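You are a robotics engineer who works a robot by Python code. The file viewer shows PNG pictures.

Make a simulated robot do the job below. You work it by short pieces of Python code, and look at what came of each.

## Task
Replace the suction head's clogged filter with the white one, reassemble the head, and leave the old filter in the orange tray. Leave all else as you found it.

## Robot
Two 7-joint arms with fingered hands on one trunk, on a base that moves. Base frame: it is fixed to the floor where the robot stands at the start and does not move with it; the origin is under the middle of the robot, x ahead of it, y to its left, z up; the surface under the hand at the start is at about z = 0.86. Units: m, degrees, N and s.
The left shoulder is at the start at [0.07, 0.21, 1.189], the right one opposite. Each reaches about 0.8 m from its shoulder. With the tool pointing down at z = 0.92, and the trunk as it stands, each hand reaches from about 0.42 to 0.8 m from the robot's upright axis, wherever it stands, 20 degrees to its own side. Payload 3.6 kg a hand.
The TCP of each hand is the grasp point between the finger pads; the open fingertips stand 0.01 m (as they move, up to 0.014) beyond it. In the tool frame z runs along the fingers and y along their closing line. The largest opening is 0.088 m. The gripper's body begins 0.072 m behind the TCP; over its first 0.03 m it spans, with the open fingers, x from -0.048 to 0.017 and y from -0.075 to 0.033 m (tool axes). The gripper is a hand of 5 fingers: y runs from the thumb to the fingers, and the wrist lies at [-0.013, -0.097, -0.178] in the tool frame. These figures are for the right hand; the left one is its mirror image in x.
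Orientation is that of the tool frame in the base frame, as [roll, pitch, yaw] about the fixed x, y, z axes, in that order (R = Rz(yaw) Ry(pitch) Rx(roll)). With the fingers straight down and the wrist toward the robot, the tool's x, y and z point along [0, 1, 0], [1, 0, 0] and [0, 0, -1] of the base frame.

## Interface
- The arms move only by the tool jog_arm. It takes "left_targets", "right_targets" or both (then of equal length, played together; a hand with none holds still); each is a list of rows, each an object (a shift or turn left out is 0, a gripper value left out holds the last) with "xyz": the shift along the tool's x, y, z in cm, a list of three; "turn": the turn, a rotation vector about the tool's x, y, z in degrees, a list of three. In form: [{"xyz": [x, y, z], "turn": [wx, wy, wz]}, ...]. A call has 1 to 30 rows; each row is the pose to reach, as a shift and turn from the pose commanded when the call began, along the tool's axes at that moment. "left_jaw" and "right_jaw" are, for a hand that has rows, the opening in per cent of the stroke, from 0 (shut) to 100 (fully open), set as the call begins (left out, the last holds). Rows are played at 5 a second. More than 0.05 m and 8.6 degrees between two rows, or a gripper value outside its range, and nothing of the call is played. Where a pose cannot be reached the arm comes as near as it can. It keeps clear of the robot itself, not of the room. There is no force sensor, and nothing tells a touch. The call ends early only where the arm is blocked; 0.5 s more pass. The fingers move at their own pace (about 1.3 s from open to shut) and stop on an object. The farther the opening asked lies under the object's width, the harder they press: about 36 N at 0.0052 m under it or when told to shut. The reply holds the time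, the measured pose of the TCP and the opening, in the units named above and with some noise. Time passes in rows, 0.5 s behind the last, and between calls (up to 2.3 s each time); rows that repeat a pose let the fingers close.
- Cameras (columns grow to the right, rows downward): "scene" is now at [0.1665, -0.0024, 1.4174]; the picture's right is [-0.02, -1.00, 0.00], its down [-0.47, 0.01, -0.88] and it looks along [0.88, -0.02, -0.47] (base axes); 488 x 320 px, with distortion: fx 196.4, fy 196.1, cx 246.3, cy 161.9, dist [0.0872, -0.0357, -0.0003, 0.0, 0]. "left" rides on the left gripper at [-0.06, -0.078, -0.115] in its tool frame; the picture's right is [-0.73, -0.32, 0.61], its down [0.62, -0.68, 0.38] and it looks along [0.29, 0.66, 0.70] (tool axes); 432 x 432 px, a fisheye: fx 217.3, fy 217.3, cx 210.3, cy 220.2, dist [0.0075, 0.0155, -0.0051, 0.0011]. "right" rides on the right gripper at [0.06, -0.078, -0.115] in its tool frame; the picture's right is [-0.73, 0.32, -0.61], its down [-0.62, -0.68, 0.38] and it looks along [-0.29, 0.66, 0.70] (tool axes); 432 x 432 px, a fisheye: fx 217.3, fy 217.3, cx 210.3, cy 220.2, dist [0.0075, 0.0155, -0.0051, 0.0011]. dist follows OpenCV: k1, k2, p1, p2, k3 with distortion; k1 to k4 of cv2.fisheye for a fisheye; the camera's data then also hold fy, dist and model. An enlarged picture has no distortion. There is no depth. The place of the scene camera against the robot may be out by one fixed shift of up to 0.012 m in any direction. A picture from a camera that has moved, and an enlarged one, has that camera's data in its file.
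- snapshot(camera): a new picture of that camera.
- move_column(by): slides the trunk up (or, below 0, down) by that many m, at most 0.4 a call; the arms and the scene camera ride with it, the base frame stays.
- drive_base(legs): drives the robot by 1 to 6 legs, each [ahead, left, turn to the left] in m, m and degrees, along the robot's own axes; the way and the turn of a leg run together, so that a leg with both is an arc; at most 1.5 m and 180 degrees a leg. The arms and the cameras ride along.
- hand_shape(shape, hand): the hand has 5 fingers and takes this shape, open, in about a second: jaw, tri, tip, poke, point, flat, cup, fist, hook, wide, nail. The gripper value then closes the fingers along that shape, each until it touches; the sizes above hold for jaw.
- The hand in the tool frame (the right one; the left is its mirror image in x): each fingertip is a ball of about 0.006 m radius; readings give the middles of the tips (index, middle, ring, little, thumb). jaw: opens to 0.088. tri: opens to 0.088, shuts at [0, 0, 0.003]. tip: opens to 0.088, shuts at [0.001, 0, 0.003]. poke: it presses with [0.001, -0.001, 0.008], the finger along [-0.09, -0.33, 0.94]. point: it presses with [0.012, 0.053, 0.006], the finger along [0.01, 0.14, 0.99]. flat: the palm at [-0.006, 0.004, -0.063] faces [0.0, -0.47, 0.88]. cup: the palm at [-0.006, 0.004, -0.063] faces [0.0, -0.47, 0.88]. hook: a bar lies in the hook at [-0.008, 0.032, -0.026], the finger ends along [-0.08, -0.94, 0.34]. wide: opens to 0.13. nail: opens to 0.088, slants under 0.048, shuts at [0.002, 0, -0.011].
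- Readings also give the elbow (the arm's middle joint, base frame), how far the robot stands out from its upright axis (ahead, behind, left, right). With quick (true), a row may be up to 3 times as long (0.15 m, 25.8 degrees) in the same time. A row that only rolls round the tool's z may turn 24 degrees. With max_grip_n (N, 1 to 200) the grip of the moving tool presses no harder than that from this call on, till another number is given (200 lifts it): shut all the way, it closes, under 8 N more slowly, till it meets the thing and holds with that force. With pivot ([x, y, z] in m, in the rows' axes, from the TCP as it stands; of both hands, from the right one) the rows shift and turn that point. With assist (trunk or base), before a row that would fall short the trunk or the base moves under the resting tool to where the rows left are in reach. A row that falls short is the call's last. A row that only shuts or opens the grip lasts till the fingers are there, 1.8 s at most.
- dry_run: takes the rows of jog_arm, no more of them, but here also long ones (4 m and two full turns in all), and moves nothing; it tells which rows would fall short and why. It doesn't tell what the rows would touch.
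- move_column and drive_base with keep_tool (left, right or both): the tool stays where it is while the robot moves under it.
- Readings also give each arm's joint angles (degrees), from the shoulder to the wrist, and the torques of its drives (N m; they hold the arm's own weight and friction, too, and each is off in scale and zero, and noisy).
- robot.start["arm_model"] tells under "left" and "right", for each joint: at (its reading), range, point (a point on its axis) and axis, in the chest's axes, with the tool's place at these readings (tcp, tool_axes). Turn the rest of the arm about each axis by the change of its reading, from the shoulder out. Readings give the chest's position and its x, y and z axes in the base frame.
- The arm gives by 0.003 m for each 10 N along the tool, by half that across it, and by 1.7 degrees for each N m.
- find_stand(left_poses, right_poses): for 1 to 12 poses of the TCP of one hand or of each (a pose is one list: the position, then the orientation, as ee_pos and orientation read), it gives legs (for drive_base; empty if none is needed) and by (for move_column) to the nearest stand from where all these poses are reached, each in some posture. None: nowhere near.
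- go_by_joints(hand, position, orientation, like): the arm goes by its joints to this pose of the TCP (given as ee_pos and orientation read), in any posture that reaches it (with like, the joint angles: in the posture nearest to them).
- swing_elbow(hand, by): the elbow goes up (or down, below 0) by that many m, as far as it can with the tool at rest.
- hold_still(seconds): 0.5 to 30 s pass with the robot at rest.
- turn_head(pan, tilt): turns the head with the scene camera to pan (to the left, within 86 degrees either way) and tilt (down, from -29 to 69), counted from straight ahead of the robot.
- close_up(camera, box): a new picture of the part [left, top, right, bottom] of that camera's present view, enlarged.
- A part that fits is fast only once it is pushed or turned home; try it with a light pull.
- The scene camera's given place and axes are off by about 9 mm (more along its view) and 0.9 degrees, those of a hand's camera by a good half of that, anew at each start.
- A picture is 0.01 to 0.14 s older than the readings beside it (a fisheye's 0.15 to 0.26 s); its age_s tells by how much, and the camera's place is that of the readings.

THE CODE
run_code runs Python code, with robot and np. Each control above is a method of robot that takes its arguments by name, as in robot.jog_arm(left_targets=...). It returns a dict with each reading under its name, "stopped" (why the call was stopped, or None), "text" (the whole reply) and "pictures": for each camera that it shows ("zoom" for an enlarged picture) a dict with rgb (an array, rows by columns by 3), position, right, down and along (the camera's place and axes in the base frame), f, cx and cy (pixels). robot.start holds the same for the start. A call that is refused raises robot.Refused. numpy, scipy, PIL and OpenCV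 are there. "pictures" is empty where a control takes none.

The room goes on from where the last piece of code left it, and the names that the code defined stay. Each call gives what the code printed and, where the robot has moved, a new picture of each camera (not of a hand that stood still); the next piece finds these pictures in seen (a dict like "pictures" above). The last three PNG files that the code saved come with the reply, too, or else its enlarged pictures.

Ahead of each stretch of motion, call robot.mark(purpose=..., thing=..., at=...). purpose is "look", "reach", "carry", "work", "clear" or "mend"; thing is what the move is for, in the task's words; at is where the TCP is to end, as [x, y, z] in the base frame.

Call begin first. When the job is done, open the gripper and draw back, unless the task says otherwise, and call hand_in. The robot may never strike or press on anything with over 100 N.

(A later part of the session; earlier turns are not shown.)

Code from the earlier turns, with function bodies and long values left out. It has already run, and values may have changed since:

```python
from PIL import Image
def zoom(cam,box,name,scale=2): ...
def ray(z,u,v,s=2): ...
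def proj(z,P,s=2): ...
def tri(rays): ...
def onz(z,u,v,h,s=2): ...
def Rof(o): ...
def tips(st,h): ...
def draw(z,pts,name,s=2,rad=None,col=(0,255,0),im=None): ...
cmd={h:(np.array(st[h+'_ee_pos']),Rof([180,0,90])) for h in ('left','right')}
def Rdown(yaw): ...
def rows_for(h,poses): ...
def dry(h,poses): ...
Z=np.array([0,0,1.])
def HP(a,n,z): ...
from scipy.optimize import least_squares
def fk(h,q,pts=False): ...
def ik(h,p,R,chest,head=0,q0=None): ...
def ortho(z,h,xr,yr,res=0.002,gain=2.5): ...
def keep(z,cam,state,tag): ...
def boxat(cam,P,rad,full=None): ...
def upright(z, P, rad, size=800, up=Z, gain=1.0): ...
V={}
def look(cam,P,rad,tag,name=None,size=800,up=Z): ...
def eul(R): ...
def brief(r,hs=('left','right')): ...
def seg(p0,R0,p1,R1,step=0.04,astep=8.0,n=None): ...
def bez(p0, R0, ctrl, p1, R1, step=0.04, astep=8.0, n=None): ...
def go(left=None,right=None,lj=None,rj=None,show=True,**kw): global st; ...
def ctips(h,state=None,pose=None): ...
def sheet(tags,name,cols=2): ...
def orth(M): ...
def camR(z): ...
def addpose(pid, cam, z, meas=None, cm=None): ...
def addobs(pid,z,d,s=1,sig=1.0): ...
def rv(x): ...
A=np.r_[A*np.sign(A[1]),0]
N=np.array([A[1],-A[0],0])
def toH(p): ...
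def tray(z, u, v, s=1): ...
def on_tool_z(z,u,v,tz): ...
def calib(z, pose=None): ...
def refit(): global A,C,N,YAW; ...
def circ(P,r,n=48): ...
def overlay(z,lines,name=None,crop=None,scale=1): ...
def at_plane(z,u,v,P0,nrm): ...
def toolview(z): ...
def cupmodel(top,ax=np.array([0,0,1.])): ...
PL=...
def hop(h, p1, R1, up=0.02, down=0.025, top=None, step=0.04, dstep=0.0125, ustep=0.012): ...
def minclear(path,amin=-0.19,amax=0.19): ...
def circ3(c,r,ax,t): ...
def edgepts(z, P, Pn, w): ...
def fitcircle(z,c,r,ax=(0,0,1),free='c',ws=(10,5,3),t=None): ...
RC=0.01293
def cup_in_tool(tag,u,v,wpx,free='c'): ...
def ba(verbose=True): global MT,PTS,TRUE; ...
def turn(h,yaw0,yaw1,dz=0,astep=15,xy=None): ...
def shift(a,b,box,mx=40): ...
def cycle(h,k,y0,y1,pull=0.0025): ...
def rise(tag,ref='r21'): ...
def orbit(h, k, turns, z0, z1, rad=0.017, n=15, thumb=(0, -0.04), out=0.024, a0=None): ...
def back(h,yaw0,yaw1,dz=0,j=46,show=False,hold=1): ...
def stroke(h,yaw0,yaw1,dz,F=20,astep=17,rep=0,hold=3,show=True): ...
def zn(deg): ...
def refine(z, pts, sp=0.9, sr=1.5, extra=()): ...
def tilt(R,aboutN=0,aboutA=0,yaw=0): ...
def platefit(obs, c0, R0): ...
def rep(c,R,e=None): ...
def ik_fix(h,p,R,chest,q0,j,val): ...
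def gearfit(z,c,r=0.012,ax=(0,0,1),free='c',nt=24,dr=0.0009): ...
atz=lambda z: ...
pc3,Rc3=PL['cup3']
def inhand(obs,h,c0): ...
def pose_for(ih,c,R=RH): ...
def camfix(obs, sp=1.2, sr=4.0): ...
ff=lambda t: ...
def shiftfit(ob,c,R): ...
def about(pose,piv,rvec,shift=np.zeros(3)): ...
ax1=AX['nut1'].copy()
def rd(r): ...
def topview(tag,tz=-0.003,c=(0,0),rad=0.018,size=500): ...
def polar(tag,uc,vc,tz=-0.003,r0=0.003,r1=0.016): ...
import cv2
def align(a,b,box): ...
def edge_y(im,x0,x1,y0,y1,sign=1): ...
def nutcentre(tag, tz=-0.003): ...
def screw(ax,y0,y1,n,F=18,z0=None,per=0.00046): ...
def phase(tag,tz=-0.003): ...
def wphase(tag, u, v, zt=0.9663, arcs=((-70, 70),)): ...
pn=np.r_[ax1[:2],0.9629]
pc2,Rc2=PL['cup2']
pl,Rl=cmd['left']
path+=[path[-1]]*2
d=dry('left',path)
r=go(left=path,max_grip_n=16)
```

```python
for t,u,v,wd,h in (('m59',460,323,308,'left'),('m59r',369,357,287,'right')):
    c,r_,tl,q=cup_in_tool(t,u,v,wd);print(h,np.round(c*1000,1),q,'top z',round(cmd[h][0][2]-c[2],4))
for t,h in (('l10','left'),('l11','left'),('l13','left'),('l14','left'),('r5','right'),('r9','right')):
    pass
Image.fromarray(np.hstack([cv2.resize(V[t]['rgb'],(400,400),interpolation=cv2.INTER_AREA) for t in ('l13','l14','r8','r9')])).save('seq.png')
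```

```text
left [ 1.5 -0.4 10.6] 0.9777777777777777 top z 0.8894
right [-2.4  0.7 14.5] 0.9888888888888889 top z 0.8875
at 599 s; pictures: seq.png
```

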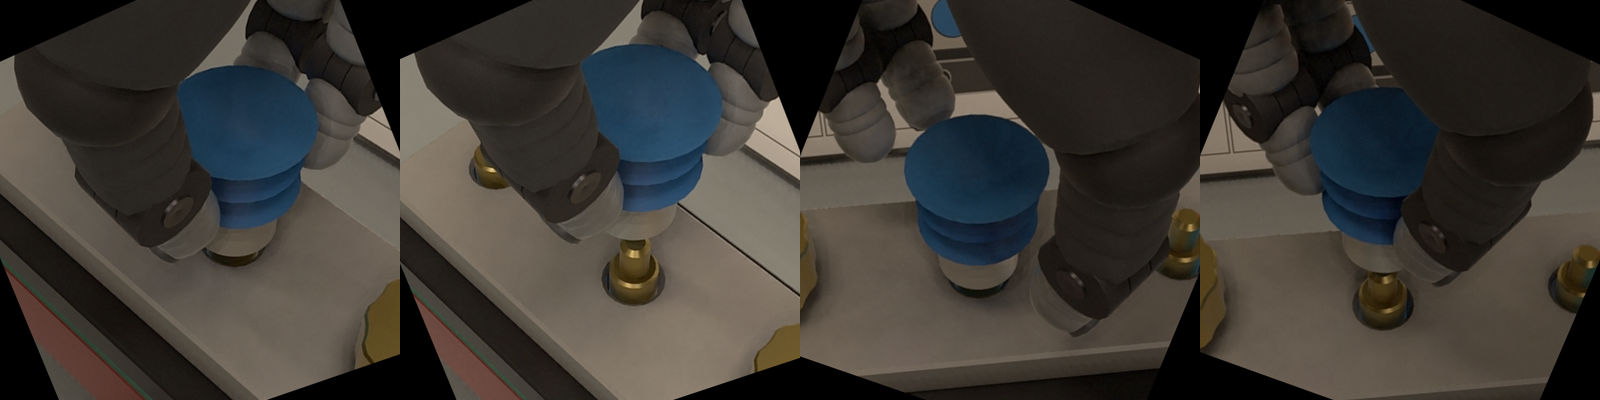

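```python
def pick_cup(h,q,z=0.880,F=16):
    p,R=cmd[h];pn=p+R@np.array([q[0],q[1],0]);pn[2]=z
    go(**{h:[(pn+0.012*Z,R),(pn+0.005*Z,R),(pn+0.001*Z,R),(pn,R)]},max_grip_n=F,show=False)
    return go(**{h:[(pn,R)]*4,h[0]+'j':0},max_grip_n=F)
def carry_cup(h,a,yaw,F=16,zh=0.989,off=(0,0)):
    p,R=cmd[h];ph=HP(a+off[0],off[1],zh);ap,npp,_=toH(p);s=np.sign(a)
    path=[(p+0.006*Z,R),(p+0.02*Z,R)]
    path+=bez(*path[-1],[p+0.12*Z,HP(ap-s*0.04,npp*0.6,1.035),HP(a+s*0.005,0,1.025)],ph,Rdown(yaw),step=0.033)
    path+=[path[-1]]*3
    print([np.round(toH(p),3).tolist() for p,R in path]);d=dry(h,path);assert d.startswith('every'),d
    robot.mark(purpose="carry",thing="blue cup",at=HP(a,0,0.9745).tolist())
    return go(**{h:path},max_grip_n=F)
r=pick_cup('left',(0.0019,0.0))
r=carry_cup('left',0.096,75)
look('left',HP(0.096,0,0.975),0.035,'m60','m60.png');look('scene',HP(0.096,0,0.972),0.04,'m60s','m60s.png')
```

```text
t 602.5 stopped None
left pos [0.7614, 0.3436, 0.8805] err mm [0.  1.6 0.5] ori [-179.9, 0.0, 74.9] rot err [ 0.   0.1 -0.1] w 0.0145
   q [93.9, 42.8, -123.0, 68.7, 96.3, -26.4, 13.0] tau [15.02, -0.92, 5.74, -1.7, -0.05, 0.51, -0.02]
   tips [[-0.0088, 0.0131, 0.0041], [0.007, 0.0144, 0.003], [0.0218, -0.0069, -0.052], [0.0302, -0.0062, -0.0572], [0.0006, -0.0151, 0.0031]]
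[[0.267, -0.036, 0.886], [0.267, -0.036, 0.9], [0.267, -0.036, 0.915], [0.265, -0.035, 0.935], [0.259, -0.034, 0.958], [0.247, -0.03, 0.982], [0.226, -0.025, 1.001], [0.199, -0.019, 1.013], [0.171, -0.013, 1.017], [0.145, -0.008, 1.016], [0.121, -0.004, 1.01], [0.104, -0.001, 1.001], [0.096, -0.0, 0.989], [0.096, -0.0, 0.989], [0.096, -0.0, 0.989], [0.096, -0.0, 0.989]]
t 605.8 stopped None
left pos [0.7314, 0.1712, 0.9911] err mm [-1.1  1.6  2.1] ori [-179.9, 0.0, 74.9] rot err [ 0.   0.1 -0.1] w 0.014
   q [109.6, 31.1, -122.5, 87.9, 78.5, -41.5, 51.5] tau [14.58, -0.91, 6.37, -2.0, -0.16, 0.38, -0.07]
   tips [[-0.0077, 0.0128, 0.0035], [0.0068, 0.0131, 0.0025], [0.022, -0.0034, -0.0556], [0.0311, -0.0042, -0.0598], [0.0, -0.0153, 0.0028]]
at 606 s; pictures: scene, left, m60.png, m60s.png
```

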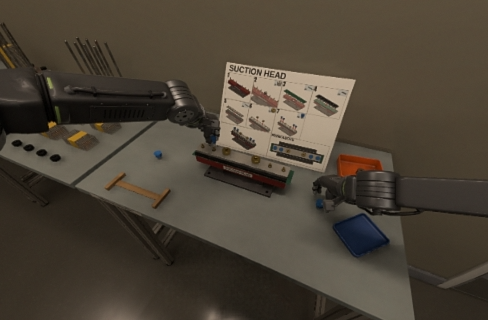

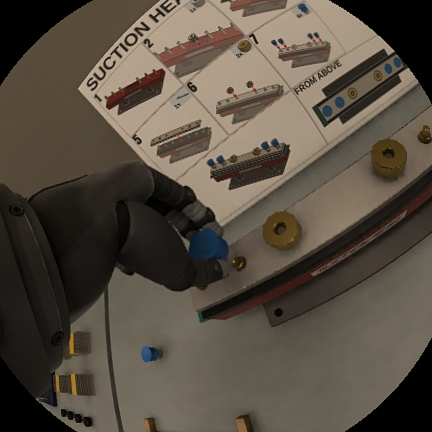

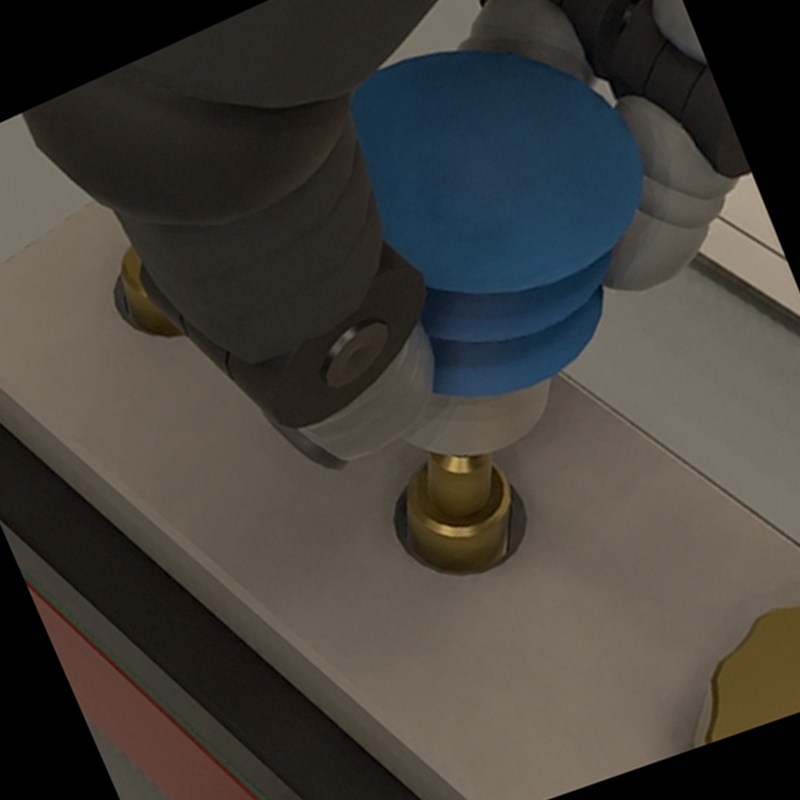

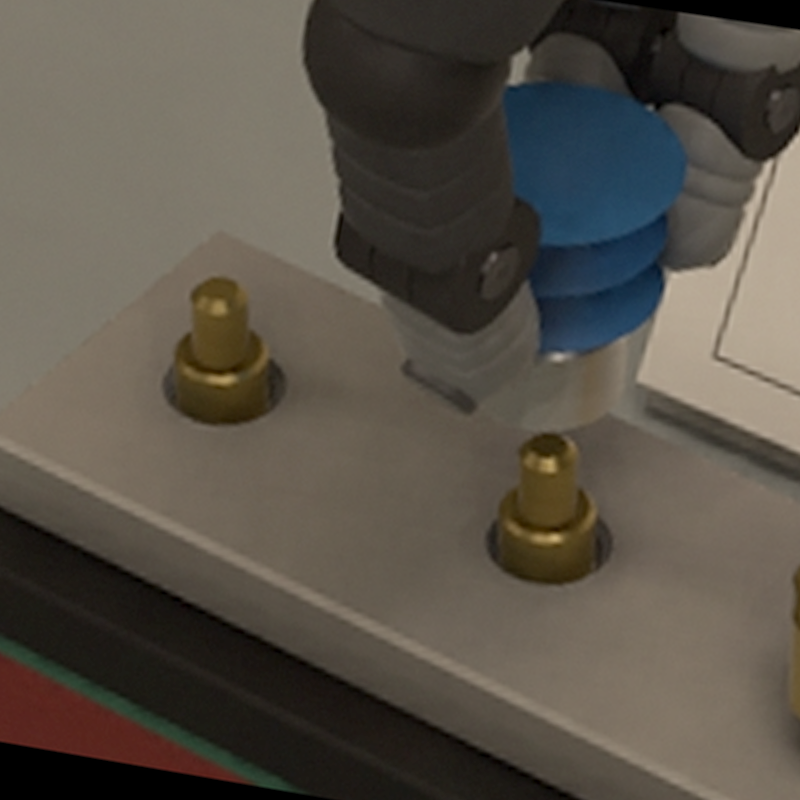

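```python
def cup_pose(views,a):
    # views: (corrected view, top pixel, bottom pixel)
    rt=[];rb=[]
    for w,tp,bt in views:
        o,d=ray(w,*tp,1);c0=tri([(o,d),(HP(a,0,0),Z)])[0]
        c,_,_,q=fitcircle(w,c0,RC,free='c');uv=proj(w,c[None],1)[0];print('  rim',np.round(uv),round(q,2),np.round(1000*toH(c),1))
        rt.append(ray(w,*uv,1));rb.append(ray(w,*bt,1))
    T,e=tri(rt);B,e2=tri(rb);print('top',np.round(1000*toH(T),1),e,'bottom',np.round(1000*toH(B),1),e2);return T,B
gL=camfix([('m60',{(0.096,0,0.954):(459,502),(0.096,0,0.9487):(460,523)})],sr=2)('m60')
gS=camfix([('m60s',{(0.096,0,0.962):(548,447),(0.138,0,0.962):(218,292)})],sr=2)('m60s')
T,B=cup_pose([(gL,(485,171),(476,400)),(gS,(557,164),(553,391))],0.096)
print(cup_in_tool('m60',485,171,316,'ct'))
```

```text
camfix [ 0.4 -0.5  0.2 -0.2 -0.1 -0.2] res mm [ 0.1 -0.4 -0.1  0.4]
camfix [ 0.1  0.1  0.   0.2 -0.2 -0.1] res mm [-0.1  0.   0.1 -0.1]
  rim [475. 166.] 0.65 [ 96.2   0.3 999.8]
  rim [554. 163.] 0.67 [ 97.6   2.7 996.2]
top [ 98.2   3.1 995.9] [np.float64(0.4), np.float64(0.4)] bottom [ 96.2   1.5 968.3] [np.float64(0.2), np.float64(0.2)]
(array([ 0.0005,  0.0017, -0.0078]), np.float64(0.01293), array([ 0.024, -0.008]), 0.8243243243243243)
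at 606 s; pictures: none, as the robot has not moved
```

```python
def draw_cup(w,T,B,a,rb=0.0065,gain=1.7):
    im=np.clip(w['rgb']*1.0*gain,0,255).astype(np.uint8).copy();t=np.linspace(0,2*np.pi,40);ax=(T-B)/np.linalg.norm(T-B)
    for c,r_,col,x in ((T,RC,(255,255,0),ax),(B,rb,(255,0,0),ax),(HP(a,0,0.962),0.003,(0,255,0),Z),(HP(a,0,0.954),0.005,(0,255,0),Z),(HP(a,0,0.9487),0.0063,(0,255,255),Z)):
        for u,v in proj(w,circ3(c,r_,x,t),1): cv2.circle(im,(int(round(u)),int(round(v))),1,col,-1)
    return im
Image.fromarray(np.hstack([draw_cup(gL,T,B,0.096)[20:620,280:720],draw_cup(gS,T,B,0.096)[20:620,360:800]])).resize((1320,900),Image.BICUBIC).save('cmp.png')
print(np.degrees(np.arccos((T-gL['position'])@(T-gS['position'])/np.linalg.norm(T-gL['position'])/np.linalg.norm(T-gS['position']))))
```

```text
8.913721563352501
at 606 s; pictures: cmp.png
```

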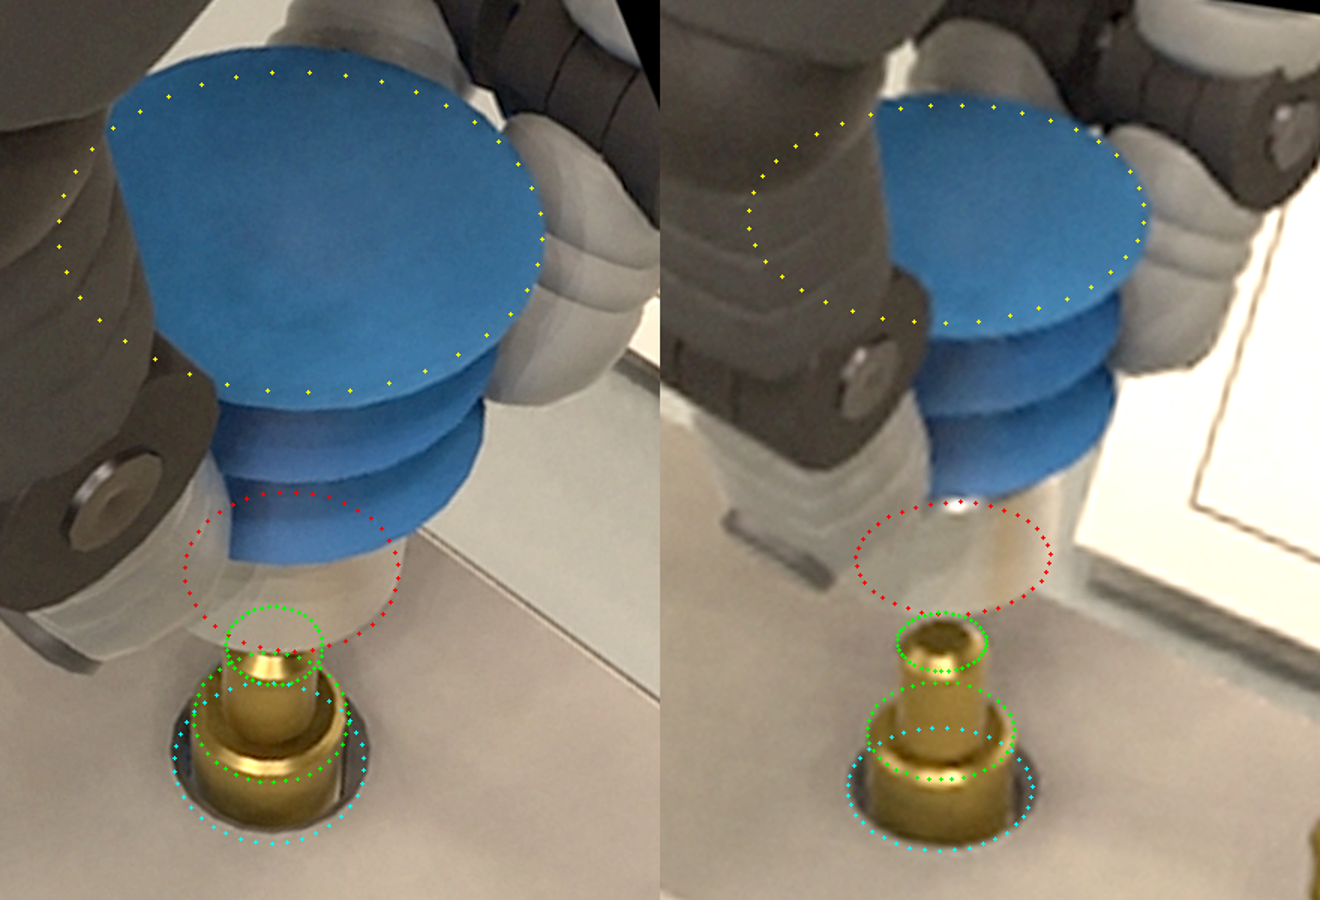

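```python
def cupfit(views,a,ztop,sz=0.6,rb=0.008):
    t=np.linspace(0,2*np.pi,720)
    def mk(x):
        T=HP(a,0,ztop)+x[:3]*1e-3;ax=np.array([x[3]*0.01,x[4]*0.01,1]);ax/=np.linalg.norm(ax);return T,ax,T-0.0275*ax
    def f(x):
        T,ax,B=mk(x);res=[]
        for w,top,bot in views:
            s=np.linalg.norm(T-w['position'])/w['f']*1000
            for c,r_,pts in ((T,RC,top),(B,rb,bot)):
                if not pts: continue
                uv=proj(w,circ3(c,r_,ax,t),1);cen=proj(w,c[None],1)[0]
                for q in np.array(pts,float):
                    dd=np.linalg.norm(uv-q,axis=1);i=dd.argmin();n_=uv[(i+1)%719]-uv[i-1];n_=np.array([n_[1],-n_[0]])/np.linalg.norm(n_)
                    res.append((q-uv[i])@n_*s/0.2)
        return np.r_[res,x[2]/sz,x[3:]/4]
    s=least_squares(f,np.zeros(5),loss='soft_l1',diff_step=None,x_scale=1.0);T,ax,B=mk(s.x)
    print('top',np.round(1000*toH(T),1),'bottom',np.round(1000*toH(B),1),'tilt',round(np.degrees(np.arccos(ax[2])),1),'rms mm',round(0.2*np.sqrt(np.mean(s.fun[:-3]**2)),2));return T,B
def rimpts(w,c,r_=RC,wd=14):
    # blue outline points near the predicted rim
    return None
gL=camfix([('m60',{(0.096,0,0.954):(459,496),(0.096,0,0.9487):(460,523)})],sr=2)('m60')
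print(np.round(gL['position']-calib(V['m60'],cmd['left'])['position'],4))
vl=(gL,[(360,88),(400,63),(470,51),(550,65),(610,108),(638,155),(642,185),(630,225),(590,268),(530,290),(470,293),(430,287)],[(410,440),(440,451),(475,455),(510,447),(537,427),(547,405)])
vs=(gS,[(510,88),(555,84),(610,92),(660,120),(684,160),(680,190),(650,222),(600,241),(550,246)],[(550,430),(590,422)])
zt=gL['position'][2]-calib(V['m60'],cmd['left'])['position'][2]+cmd['left'][0][2]+0.0073
T,B=cupfit([vl],0.096,zt);T,B=cupfit([vl,vs],0.096,zt)
Image.fromarray(np.hstack([draw_cup(gL,T,B,0.096,0.008)[20:620,280:720],draw_cup(gS,T,B,0.096,0.008)[20:620,360:800]])).resize((1320,900),Image.BICUBIC).save('cmp.png')
```

```text
camfix [ 0.2 -0.5  0.1 -0.2 -0.  -0.2] res mm [ 0.1 -0.1 -0.1  0.1]
[-0.0004  0.0002  0.0023]
top [ 96.3   0.6 998.8] bottom [ 96.6   0.2 971.3] tilt 0.9 rms mm 0.12
top [ 97.    1.6 997.3] bottom [ 97.2   1.  969.8] tilt 1.3 rms mm 0.2
at 606 s; pictures: cmp.png
```

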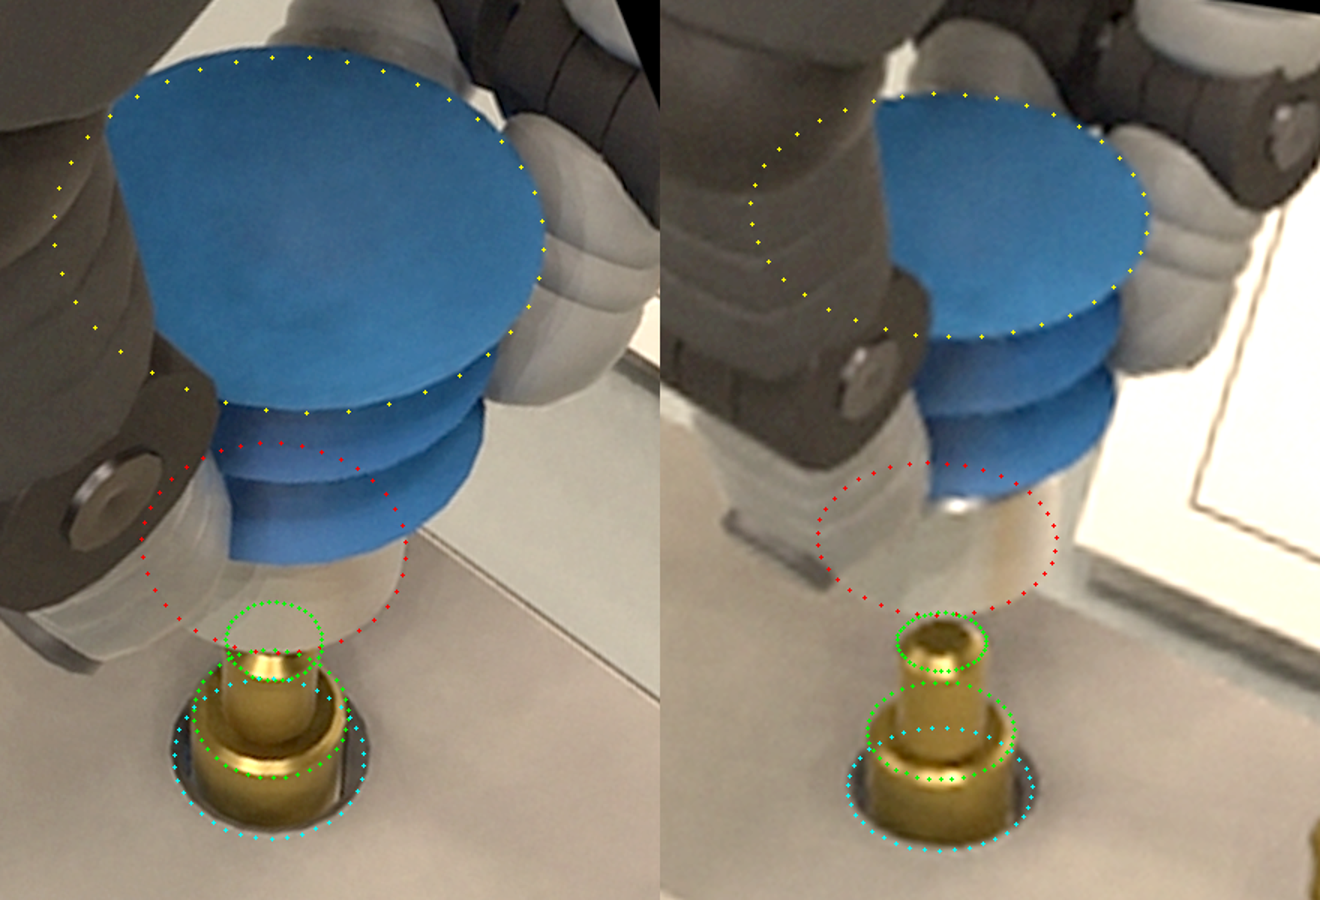

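```python
pl,Rl=cmd['left'];pc=pl-0.0008*A-0.0005*N
path=[(pc+dz*Z,Rl) for dz in (-0.003,-0.006,-0.0085,-0.0105,-0.012,-0.0125,-0.0125,-0.0125)]
r=go(left=path,max_grip_n=16)
look('left',HP(0.096,0,0.97),0.035,'m61','m61.png');look('right',HP(0.096,0,0.96),0.025,'m61r','m61r.png')
```

```text
t 607.5 stopped None
left pos [0.7316, 0.1692, 0.977] err mm [-0.1  0.2  0.5] ori [-179.9, 0.0, 74.9] rot err [ 0.   0.1 -0.1] w 0.014
   q [108.2, 30.9, -122.8, 87.9, 76.4, -40.6, 53.1] tau [14.74, -0.96, 6.44, -1.36, -0.17, 0.31, -0.05]
   tips [[-0.0077, 0.0128, 0.0035], [0.0068, 0.0131, 0.0025], [0.022, -0.0034, -0.0556], [0.0311, -0.0042, -0.0598], [0.0007, -0.0138, 0.0031]]
at 608 s; pictures: scene, left, m61.png, m61r.png
```

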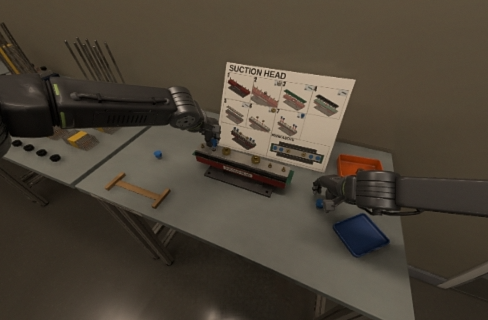

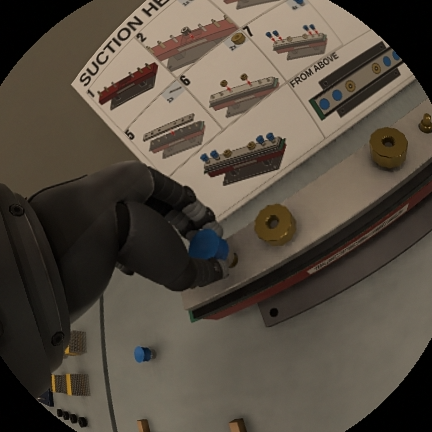

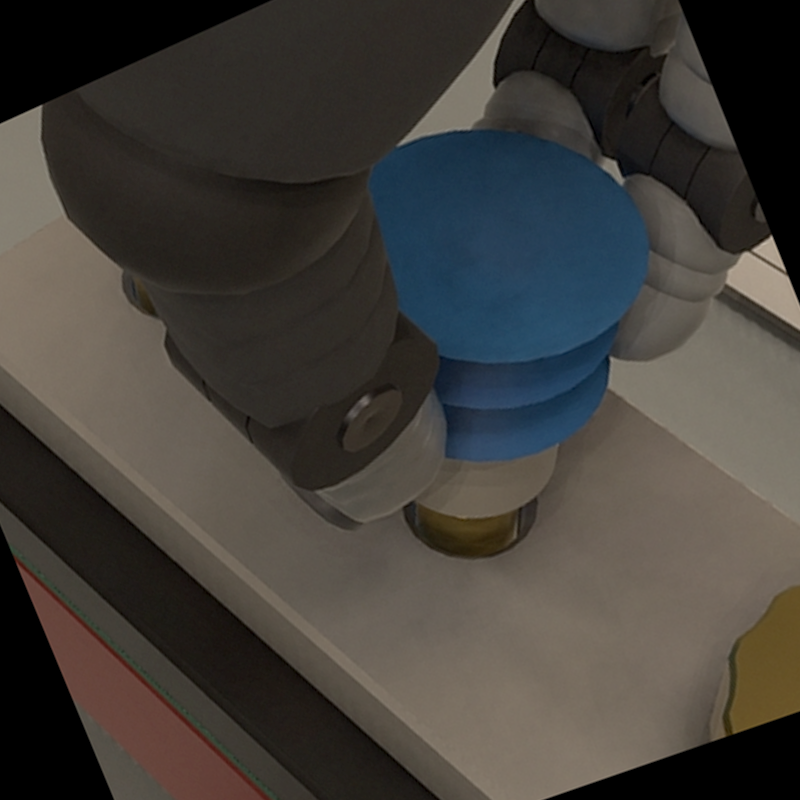

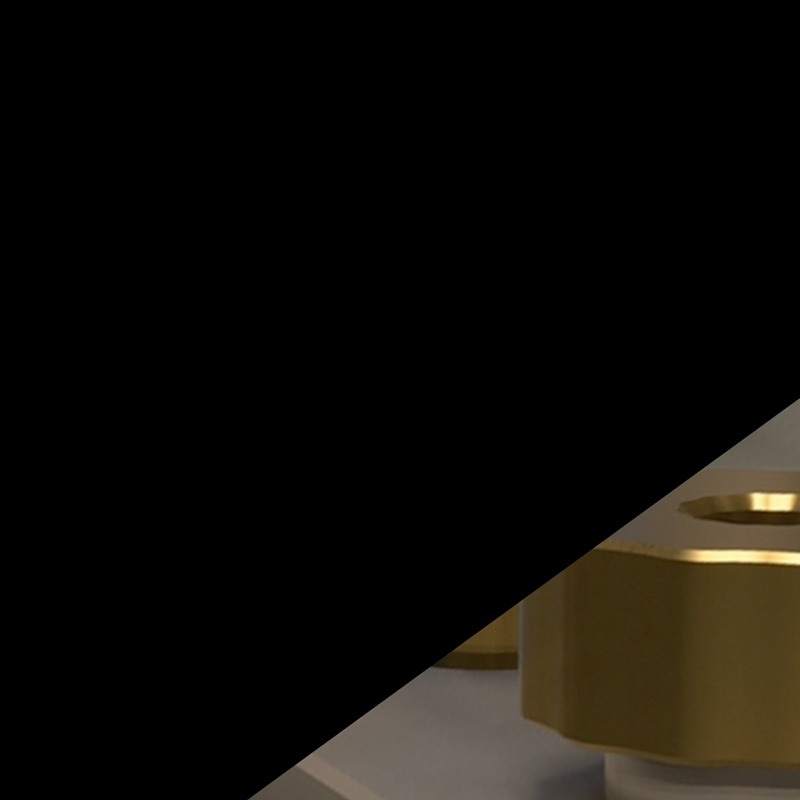

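```python
def setz(h,z): p,R=cmd[h];return (np.array([p[0],p[1],z]),R)
robot.mark(purpose="work",thing="blue cup",at=setz('left',0.9743)[0].tolist())
r=go(left=[setz('left',z) for z in (0.9745,0.9725,0.9705,0.969,0.969,0.969,0.969)],max_grip_n=16)
look('left',HP(0.096,0,0.97),0.035,'m62','m62.png');look('scene',HP(0.096,0,0.965),0.04,'m62s','m62s.png')
```

```text
t 609.0 stopped None
left pos [0.7328, 0.1706, 0.9728] err mm [1.1 1.6 3.8] ori [179.9, 0.1, 75.1] rot err [-0.1 -0.1  0.1] w 0.0142
   q [107.5, 30.9, -122.8, 87.7, 75.5, -40.2, 53.7] tau [10.85, -2.46, 4.05, 0.82, 0.53, 0.12, -0.07]
   tips [[-0.0082, 0.0123, 0.0032], [0.0059, 0.014, 0.0023], [0.022, -0.0034, -0.0556], [0.0311, -0.0042, -0.0598], [0.0007, -0.0138, 0.0031]]
at 609 s; pictures: scene, left, m62.png, m62s.png
```

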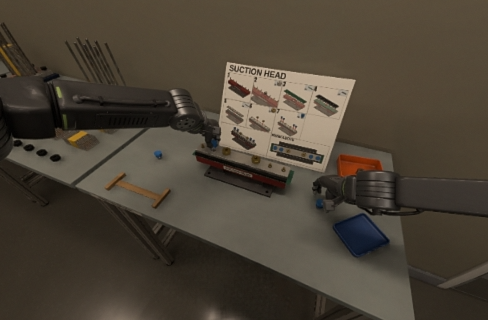

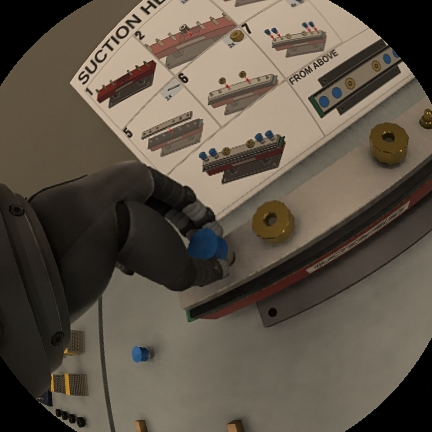

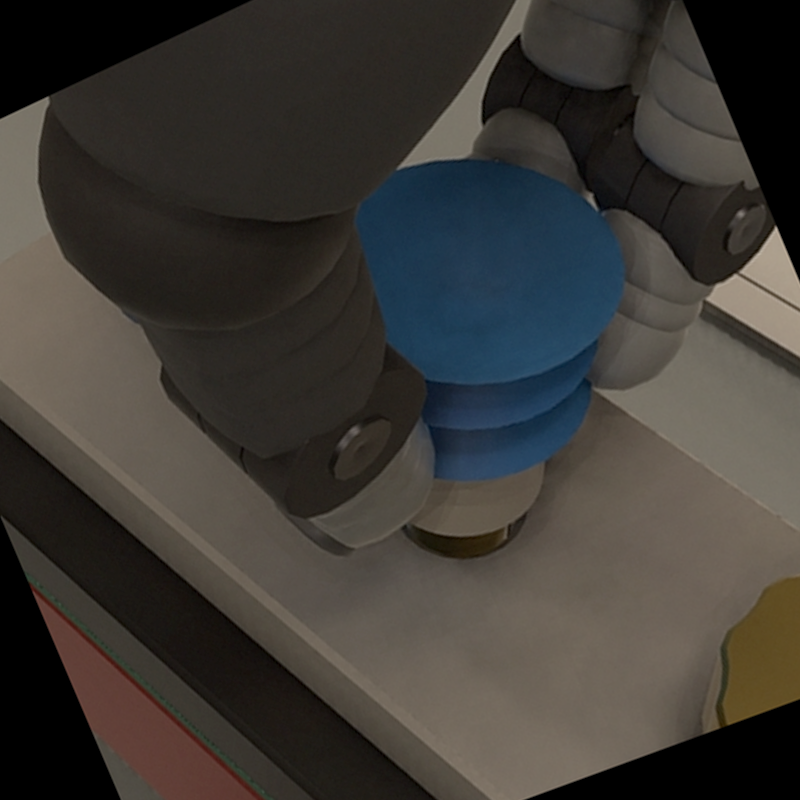

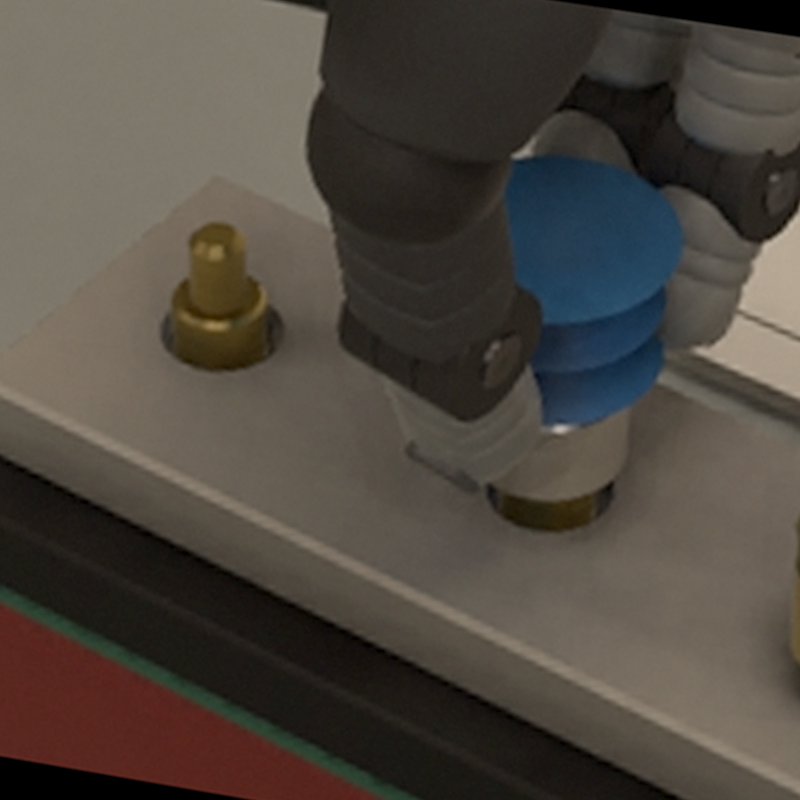

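```python
def cuptop(w,uv,a):
    o,d=ray(w,*uv,1);c0=tri([(o,d),(HP(a,0,0),Z)])[0]
    c,_,_,q=fitcircle(w,c0,RC,free='c');u=proj(w,c[None],1)[0];P,e=tri([ray(w,*u,1),(HP(a,0,0),Z)]);print('top z',round(P[2]*1000,2),'off',e[0]*2,'q',round(q,2),np.round(u));return P[2]
gS=camfix([('m62s',{(0.138,0,0.962):(216,237),(0.138,0,0.954):(219,303)})],sr=2)('m62s')
cuptop(gS,(552,240),0.096)
Image.fromarray(np.hstack([V['l13']['rgb'][100:650,250:750],V['m62']['rgb'][100:650,250:750]])).save('cmp.png')
```

```text
camfix [ 0.2  0.   0.1  0.2 -0.5 -0. ] res mm [ 0.1  0.3 -0.1 -0.4]
top z 982.7 off 0.0 q 0.79 [551. 238.]
at 609 s; pictures: cmp.png
```

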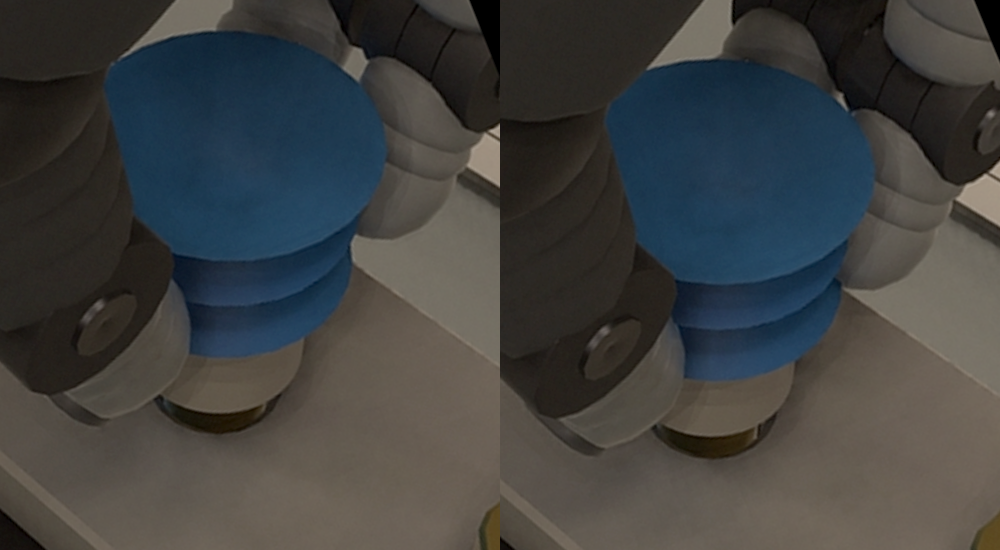

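```python
r=go(left=[setz('left',z) for z in (0.9715,0.9738,0.9755,0.9755,0.9755,0.9755)],max_grip_n=16)
look('left',HP(0.096,0,0.97),0.035,'m63','m63.png')
```

```text
t 610.3 stopped None
left pos [0.7315, 0.1701, 0.9742] err mm [-0.2  1.1 -1.3] ori [-179.8, 0.1, 75.2] rot err [-0.   0.2  0.2] w 0.0139
   q [107.8, 31.0, -122.6, 88.0, 75.8, -40.6, 53.5] tau [16.05, -2.07, 7.83, -1.01, 0.01, 0.76, 0.06]
   tips [[-0.0086, 0.0132, 0.0025], [0.0059, 0.014, 0.0023], [0.022, -0.0034, -0.0556], [0.0311, -0.0042, -0.0598], [0.0007, -0.0138, 0.0031]]
at 610 s; pictures: scene, m63.png
```

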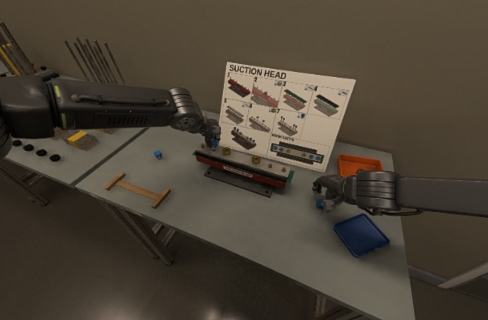

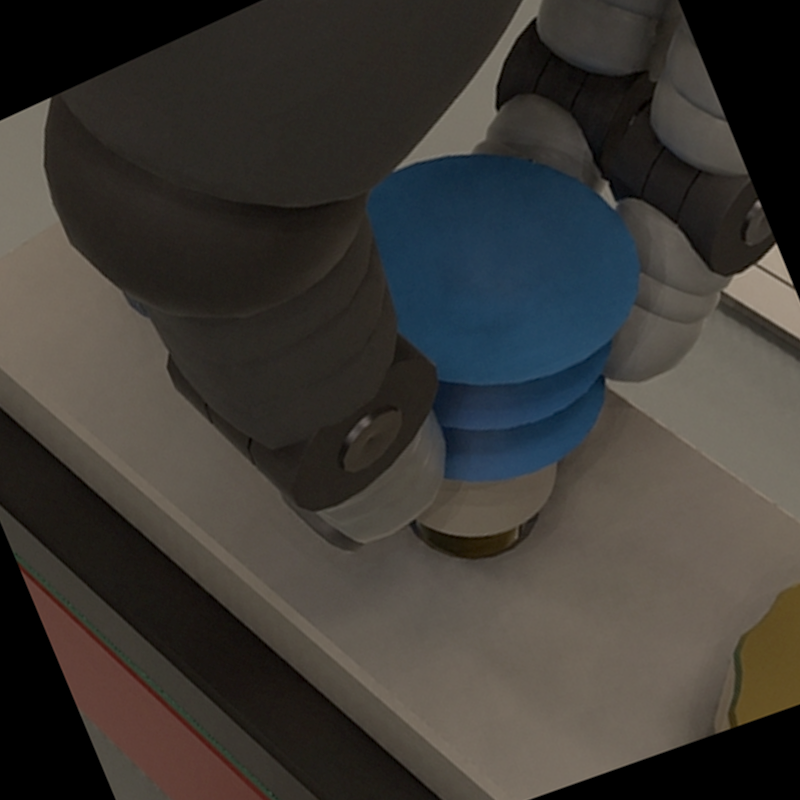

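```python
def leave_cup(h,j=48):
    p,R=cmd[h];robot.mark(purpose="clear",thing="blue cup",at=[float(p[0]),float(p[1]),0.998])
    return go(**{h:[setz(h,z) for z in (0.9742,0.9742,0.976,0.985,0.998)],h[0]+'j':j},max_grip_n=16,show=False)
def reach_cup(h,name):
    pc,Rc=PL[name];robot.mark(purpose="reach",thing="blue cup",at=pc.tolist())
    p,R=cmd[h];a0=toH(p)[0];a1,n1,_=toH(pc);s=np.sign(a1)
    path=bez(p,R,[HP(a0+s*0.02,0,1.02),HP((a0+a1)/2,n1/2,1.01),HP(a1+s*0.01,n1,1.01),HP(a1,n1,0.96)],pc+0.02*Z,Rc,step=0.04)
    path+=[path[-1]]*2
    print([np.round(toH(p),3).tolist() for p,R in path]);d=dry(h,path);assert d.startswith('every'),d
    return go(**{h:path},max_grip_n=16)
leave_cup('left');r=reach_cup('left','cup1')
look('left',PL['cup1'][0],0.035,'m64','m64.png');look('scene',HP(0.11,0,0.965),0.04,'m64s','m64s.png')
```

```text
[[0.112, -0.002, 1.006], [0.137, -0.006, 1.01], [0.168, -0.011, 1.01], [0.202, -0.016, 1.008], [0.237, -0.022, 1.002], [0.271, -0.028, 0.991], [0.299, -0.033, 0.972], [0.313, -0.035, 0.944], [0.315, -0.036, 0.919], [0.315, -0.036, 0.9], [0.315, -0.036, 0.9], [0.315, -0.036, 0.9]]
t 614.7 stopped None
left pos [0.7782, 0.3882, 0.8996] err mm [-0.8  1.5 -0.4] ori [-179.9, 0.1, 75.1] rot err [-0.1  0.1  0.1] w 0.0421
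   q [89.7, 44.2, -112.8, 58.3, 105.7, -33.5, -5.1] tau [14.75, -0.94, 5.59, -1.53, 0.1, 0.42, -0.09]
   tips [[-0.0077, 0.0268, 0.0044], [0.0073, 0.0271, 0.0027], [0.021, -0.006, -0.0468], [0.0298, -0.0065, -0.053], [-0.0001, -0.0278, 0.0028]]
at 615 s; pictures: scene, left, m64.png, m64s.png
```

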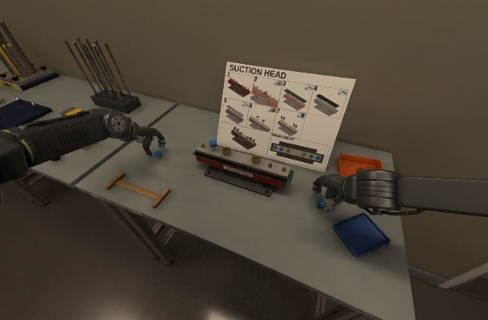

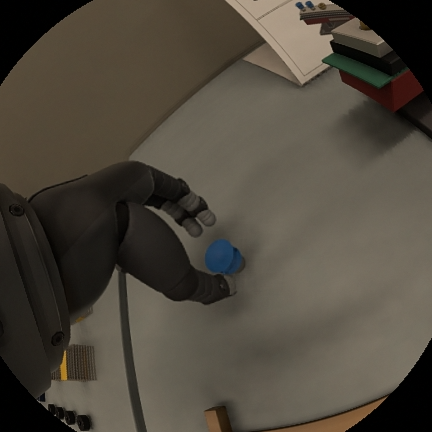

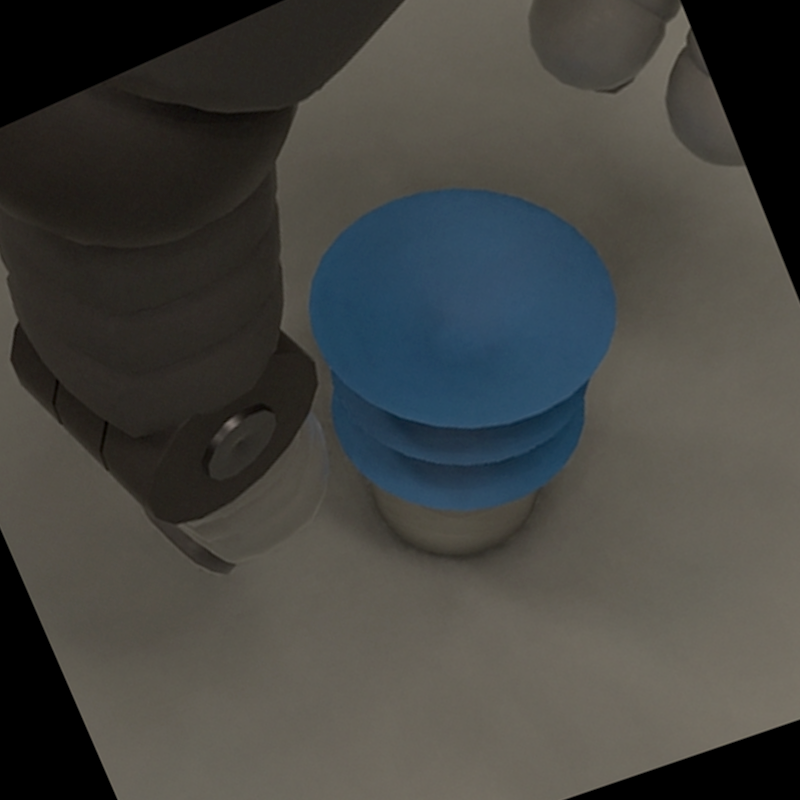

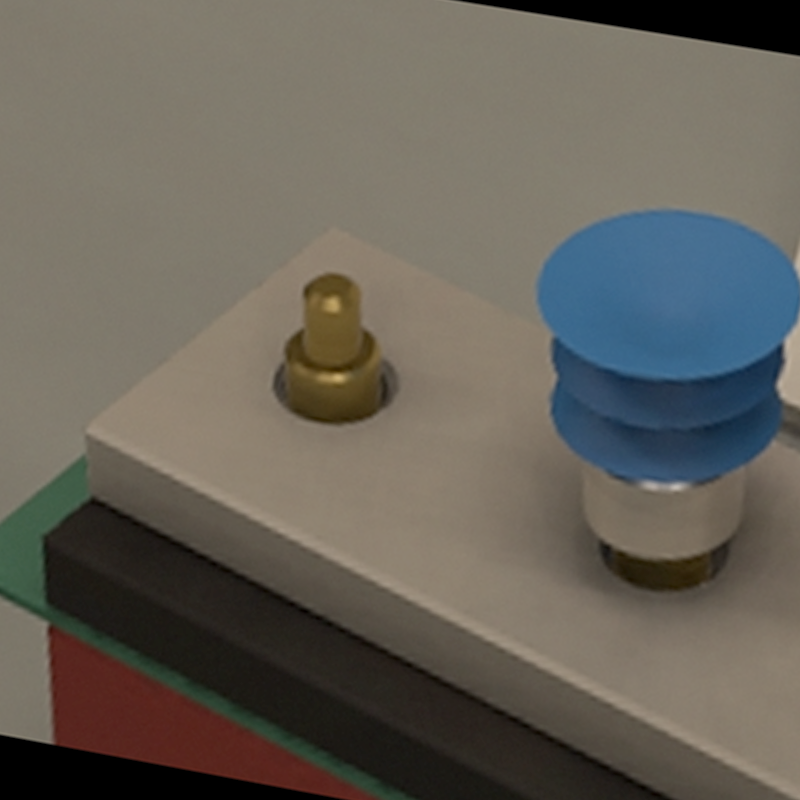

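```python
c,r_,tl,q=cup_in_tool('m64',463,308,306);print(np.round(c*1000,1),q)
c2_=on_tool_z(V['m64'],*proj(toolview(V['m64']),c[None],1)[0],0.0117);print(np.round(c2_*1000,1))
assert np.linalg.norm(c2_[:2])<0.004
r=pick_cup('left',(c2_[0],c2_[1]-0.0003))
r=carry_cup('left',0.138,75,zh=0.987,off=(-0.0007,-0.0005))
look('left',HP(0.138,0,0.975),0.035,'m65','m65.png');look('scene',HP(0.138,0,0.972),0.04,'m65s','m65s.png')
```

```text
[ 1.3  0.6 11. ] 0.9777777777777777
[ 1.7  1.  11.7]
t 618.1 stopped None
left pos [0.7809, 0.3895, 0.8804] err mm [0.8 1.4 0.4] ori [-179.9, 0.1, 75.1] rot err [-0.1  0.1  0.1] w 0.0145
   q [86.4, 43.0, -111.2, 55.4, 106.7, -32.2, -7.5] tau [15.14, -0.05, 5.47, -1.3, 0.04, 0.47, -0.09]
   tips [[-0.0082, 0.0126, 0.0039], [0.0074, 0.0116, 0.003], [0.0215, -0.0063, -0.052], [0.0297, -0.0073, -0.0565], [0.001, -0.015, 0.0023]]
[[0.317, -0.036, 0.886], [0.317, -0.036, 0.9], [0.316, -0.035, 0.915], [0.314, -0.035, 0.936], [0.308, -0.033, 0.96], [0.294, -0.029, 0.984], [0.272, -0.024, 1.003], [0.244, -0.018, 1.013], [0.215, -0.013, 1.017], [0.187, -0.008, 1.015], [0.163, -0.004, 1.009], [0.145, -0.001, 1.0], [0.137, -0.001, 0.987], [0.137, -0.001, 0.987], [0.137, -0.001, 0.987], [0.137, -0.001, 0.987]]
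t 621.4 stopped None
left pos [0.7459, 0.209, 0.9886] err mm [-1.2  0.8  1.6] ori [-179.9, 0.1, 75.1] rot err [-0.1  0.1  0.1] w 0.013
   q [109.1, 34.2, -123.3, 84.1, 83.5, -39.3, 42.5] tau [14.53, -2.19, 6.44, -2.09, -0.12, 0.28, -0.13]
   tips [[-0.0082, 0.0126, 0.0039], [0.0074, 0.0116, 0.003], [0.0211, -0.0041, -0.0554], [0.0301, -0.0047, -0.0599], [0.001, -0.015, 0.0023]]
at 621 s; pictures: scene, left, m65.png, m65s.png
```

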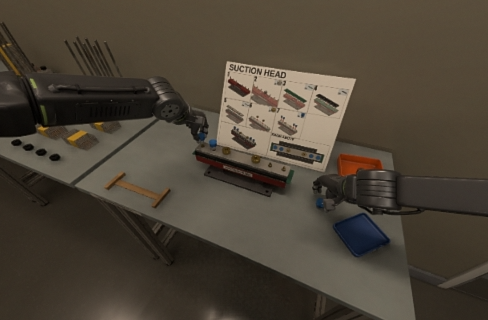

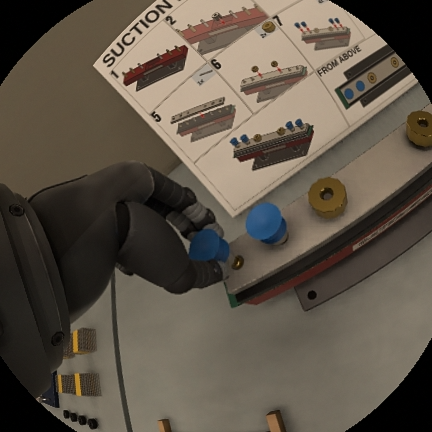

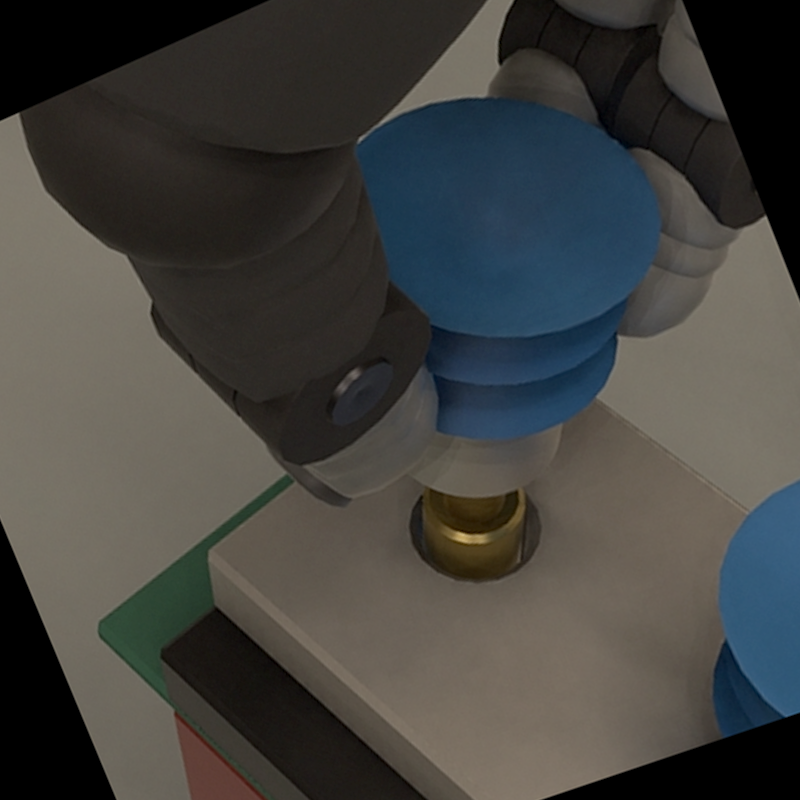

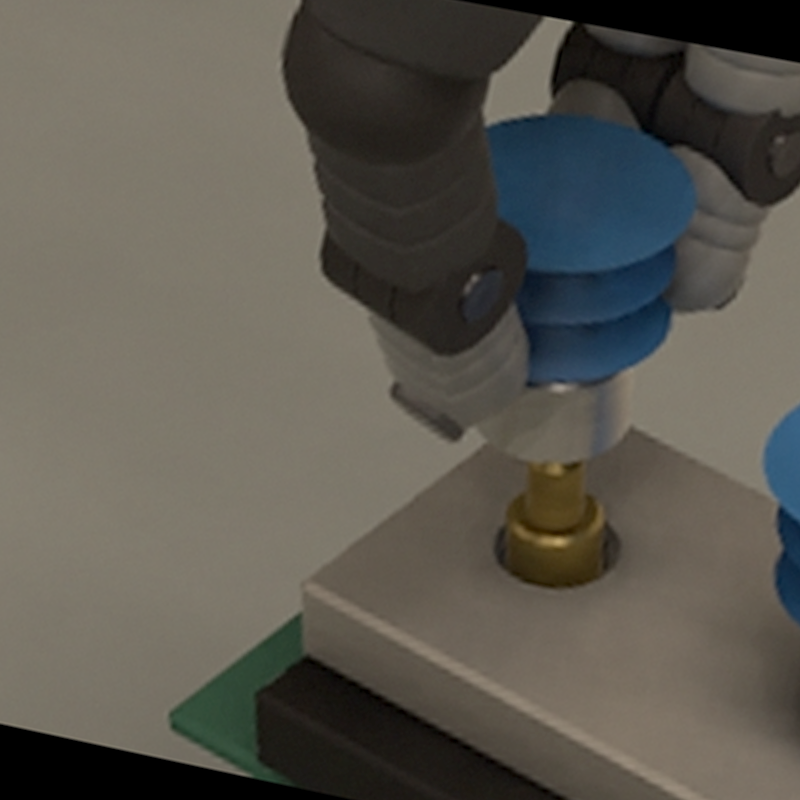

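```python
gL=camfix([('m65',{(0.138,0,0.954):(473,503),(0.138,0,0.9487):(476,531)})],sr=2)('m65')
gS=camfix([('m65s',{(0.138,0,0.954):(555,516),(0.138,0,0.9487):(558,549)})],sr=2)('m65s')
vl=(gL,[(365,137),(420,107),(490,98),(560,110),(620,145),(655,195),(660,230),(645,275),(610,310),(550,332),(490,336),(440,328)],[(420,481),(450,494),(480,497),(520,488),(548,467),(558,445)])
vs=(gS,[(495,124),(560,114),(620,123),(675,155),(696,195),(685,230),(645,258),(590,271),(540,270)],[(485,440),(510,455),(555,463),(600,455),(625,435)])
dcam=gL['position']-calib(V['m65'],cmd['left'])['position'];print(np.round(dcam*1000,1))
zt=dcam[2]+cmd['left'][0][2]+0.0073
T,B1=cupfit([vl],0.138,zt);T,B2=cupfit([vl,vs],0.138,zt)
```

```text
camfix [-0.1  0.7  0.1  0.3  0.1  0.2] res mm [ 0.2 -0.1 -0.3  0.1]
camfix [-0.   0.2  0.1  0.4 -0.1  0.3] res mm [ 0.2 -0.4 -0.2  0.3]
[ 0.3  0.3 -0.2]
top [136.9  -0.8 996.1] bottom [137.4  -1.6 968.6] tilt 2.1 rms mm 0.05
top [137.1  -0.5 995.6] bottom [137.6  -1.4 968.1] tilt 2.3 rms mm 0.08
at 621 s; pictures: none, as the robot has not moved
```

```python
pl,Rl=cmd['left'];pc=pl+0.0006*A+0.0013*N
path=[(pc+dz*Z,Rl) for dz in (-0.002,-0.0045,-0.007,-0.009,-0.0105,-0.0105,-0.0105)]
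r=go(left=path,max_grip_n=16)
look('left',HP(0.138,0,0.97),0.035,'m66','m66.png')
```

```text
t 623.0 stopped None
left pos [0.748, 0.2098, 0.9763] err mm [-0.5  1.5 -0.2] ori [-179.9, 0.1, 75.1] rot err [-0.1  0.1  0.1] w 0.0135
   q [107.8, 33.8, -123.4, 83.3, 82.6, -38.4, 42.7] tau [14.75, -1.37, 6.29, -1.31, -0.22, 0.4, 0.02]
   tips [[-0.0082, 0.0126, 0.0039], [0.0073, 0.0106, 0.0031], [0.0211, -0.0041, -0.0554], [0.0301, -0.0047, -0.0599], [-0.002, -0.0163, 0.0011]]
at 623 s; pictures: scene, left, m66.png
```

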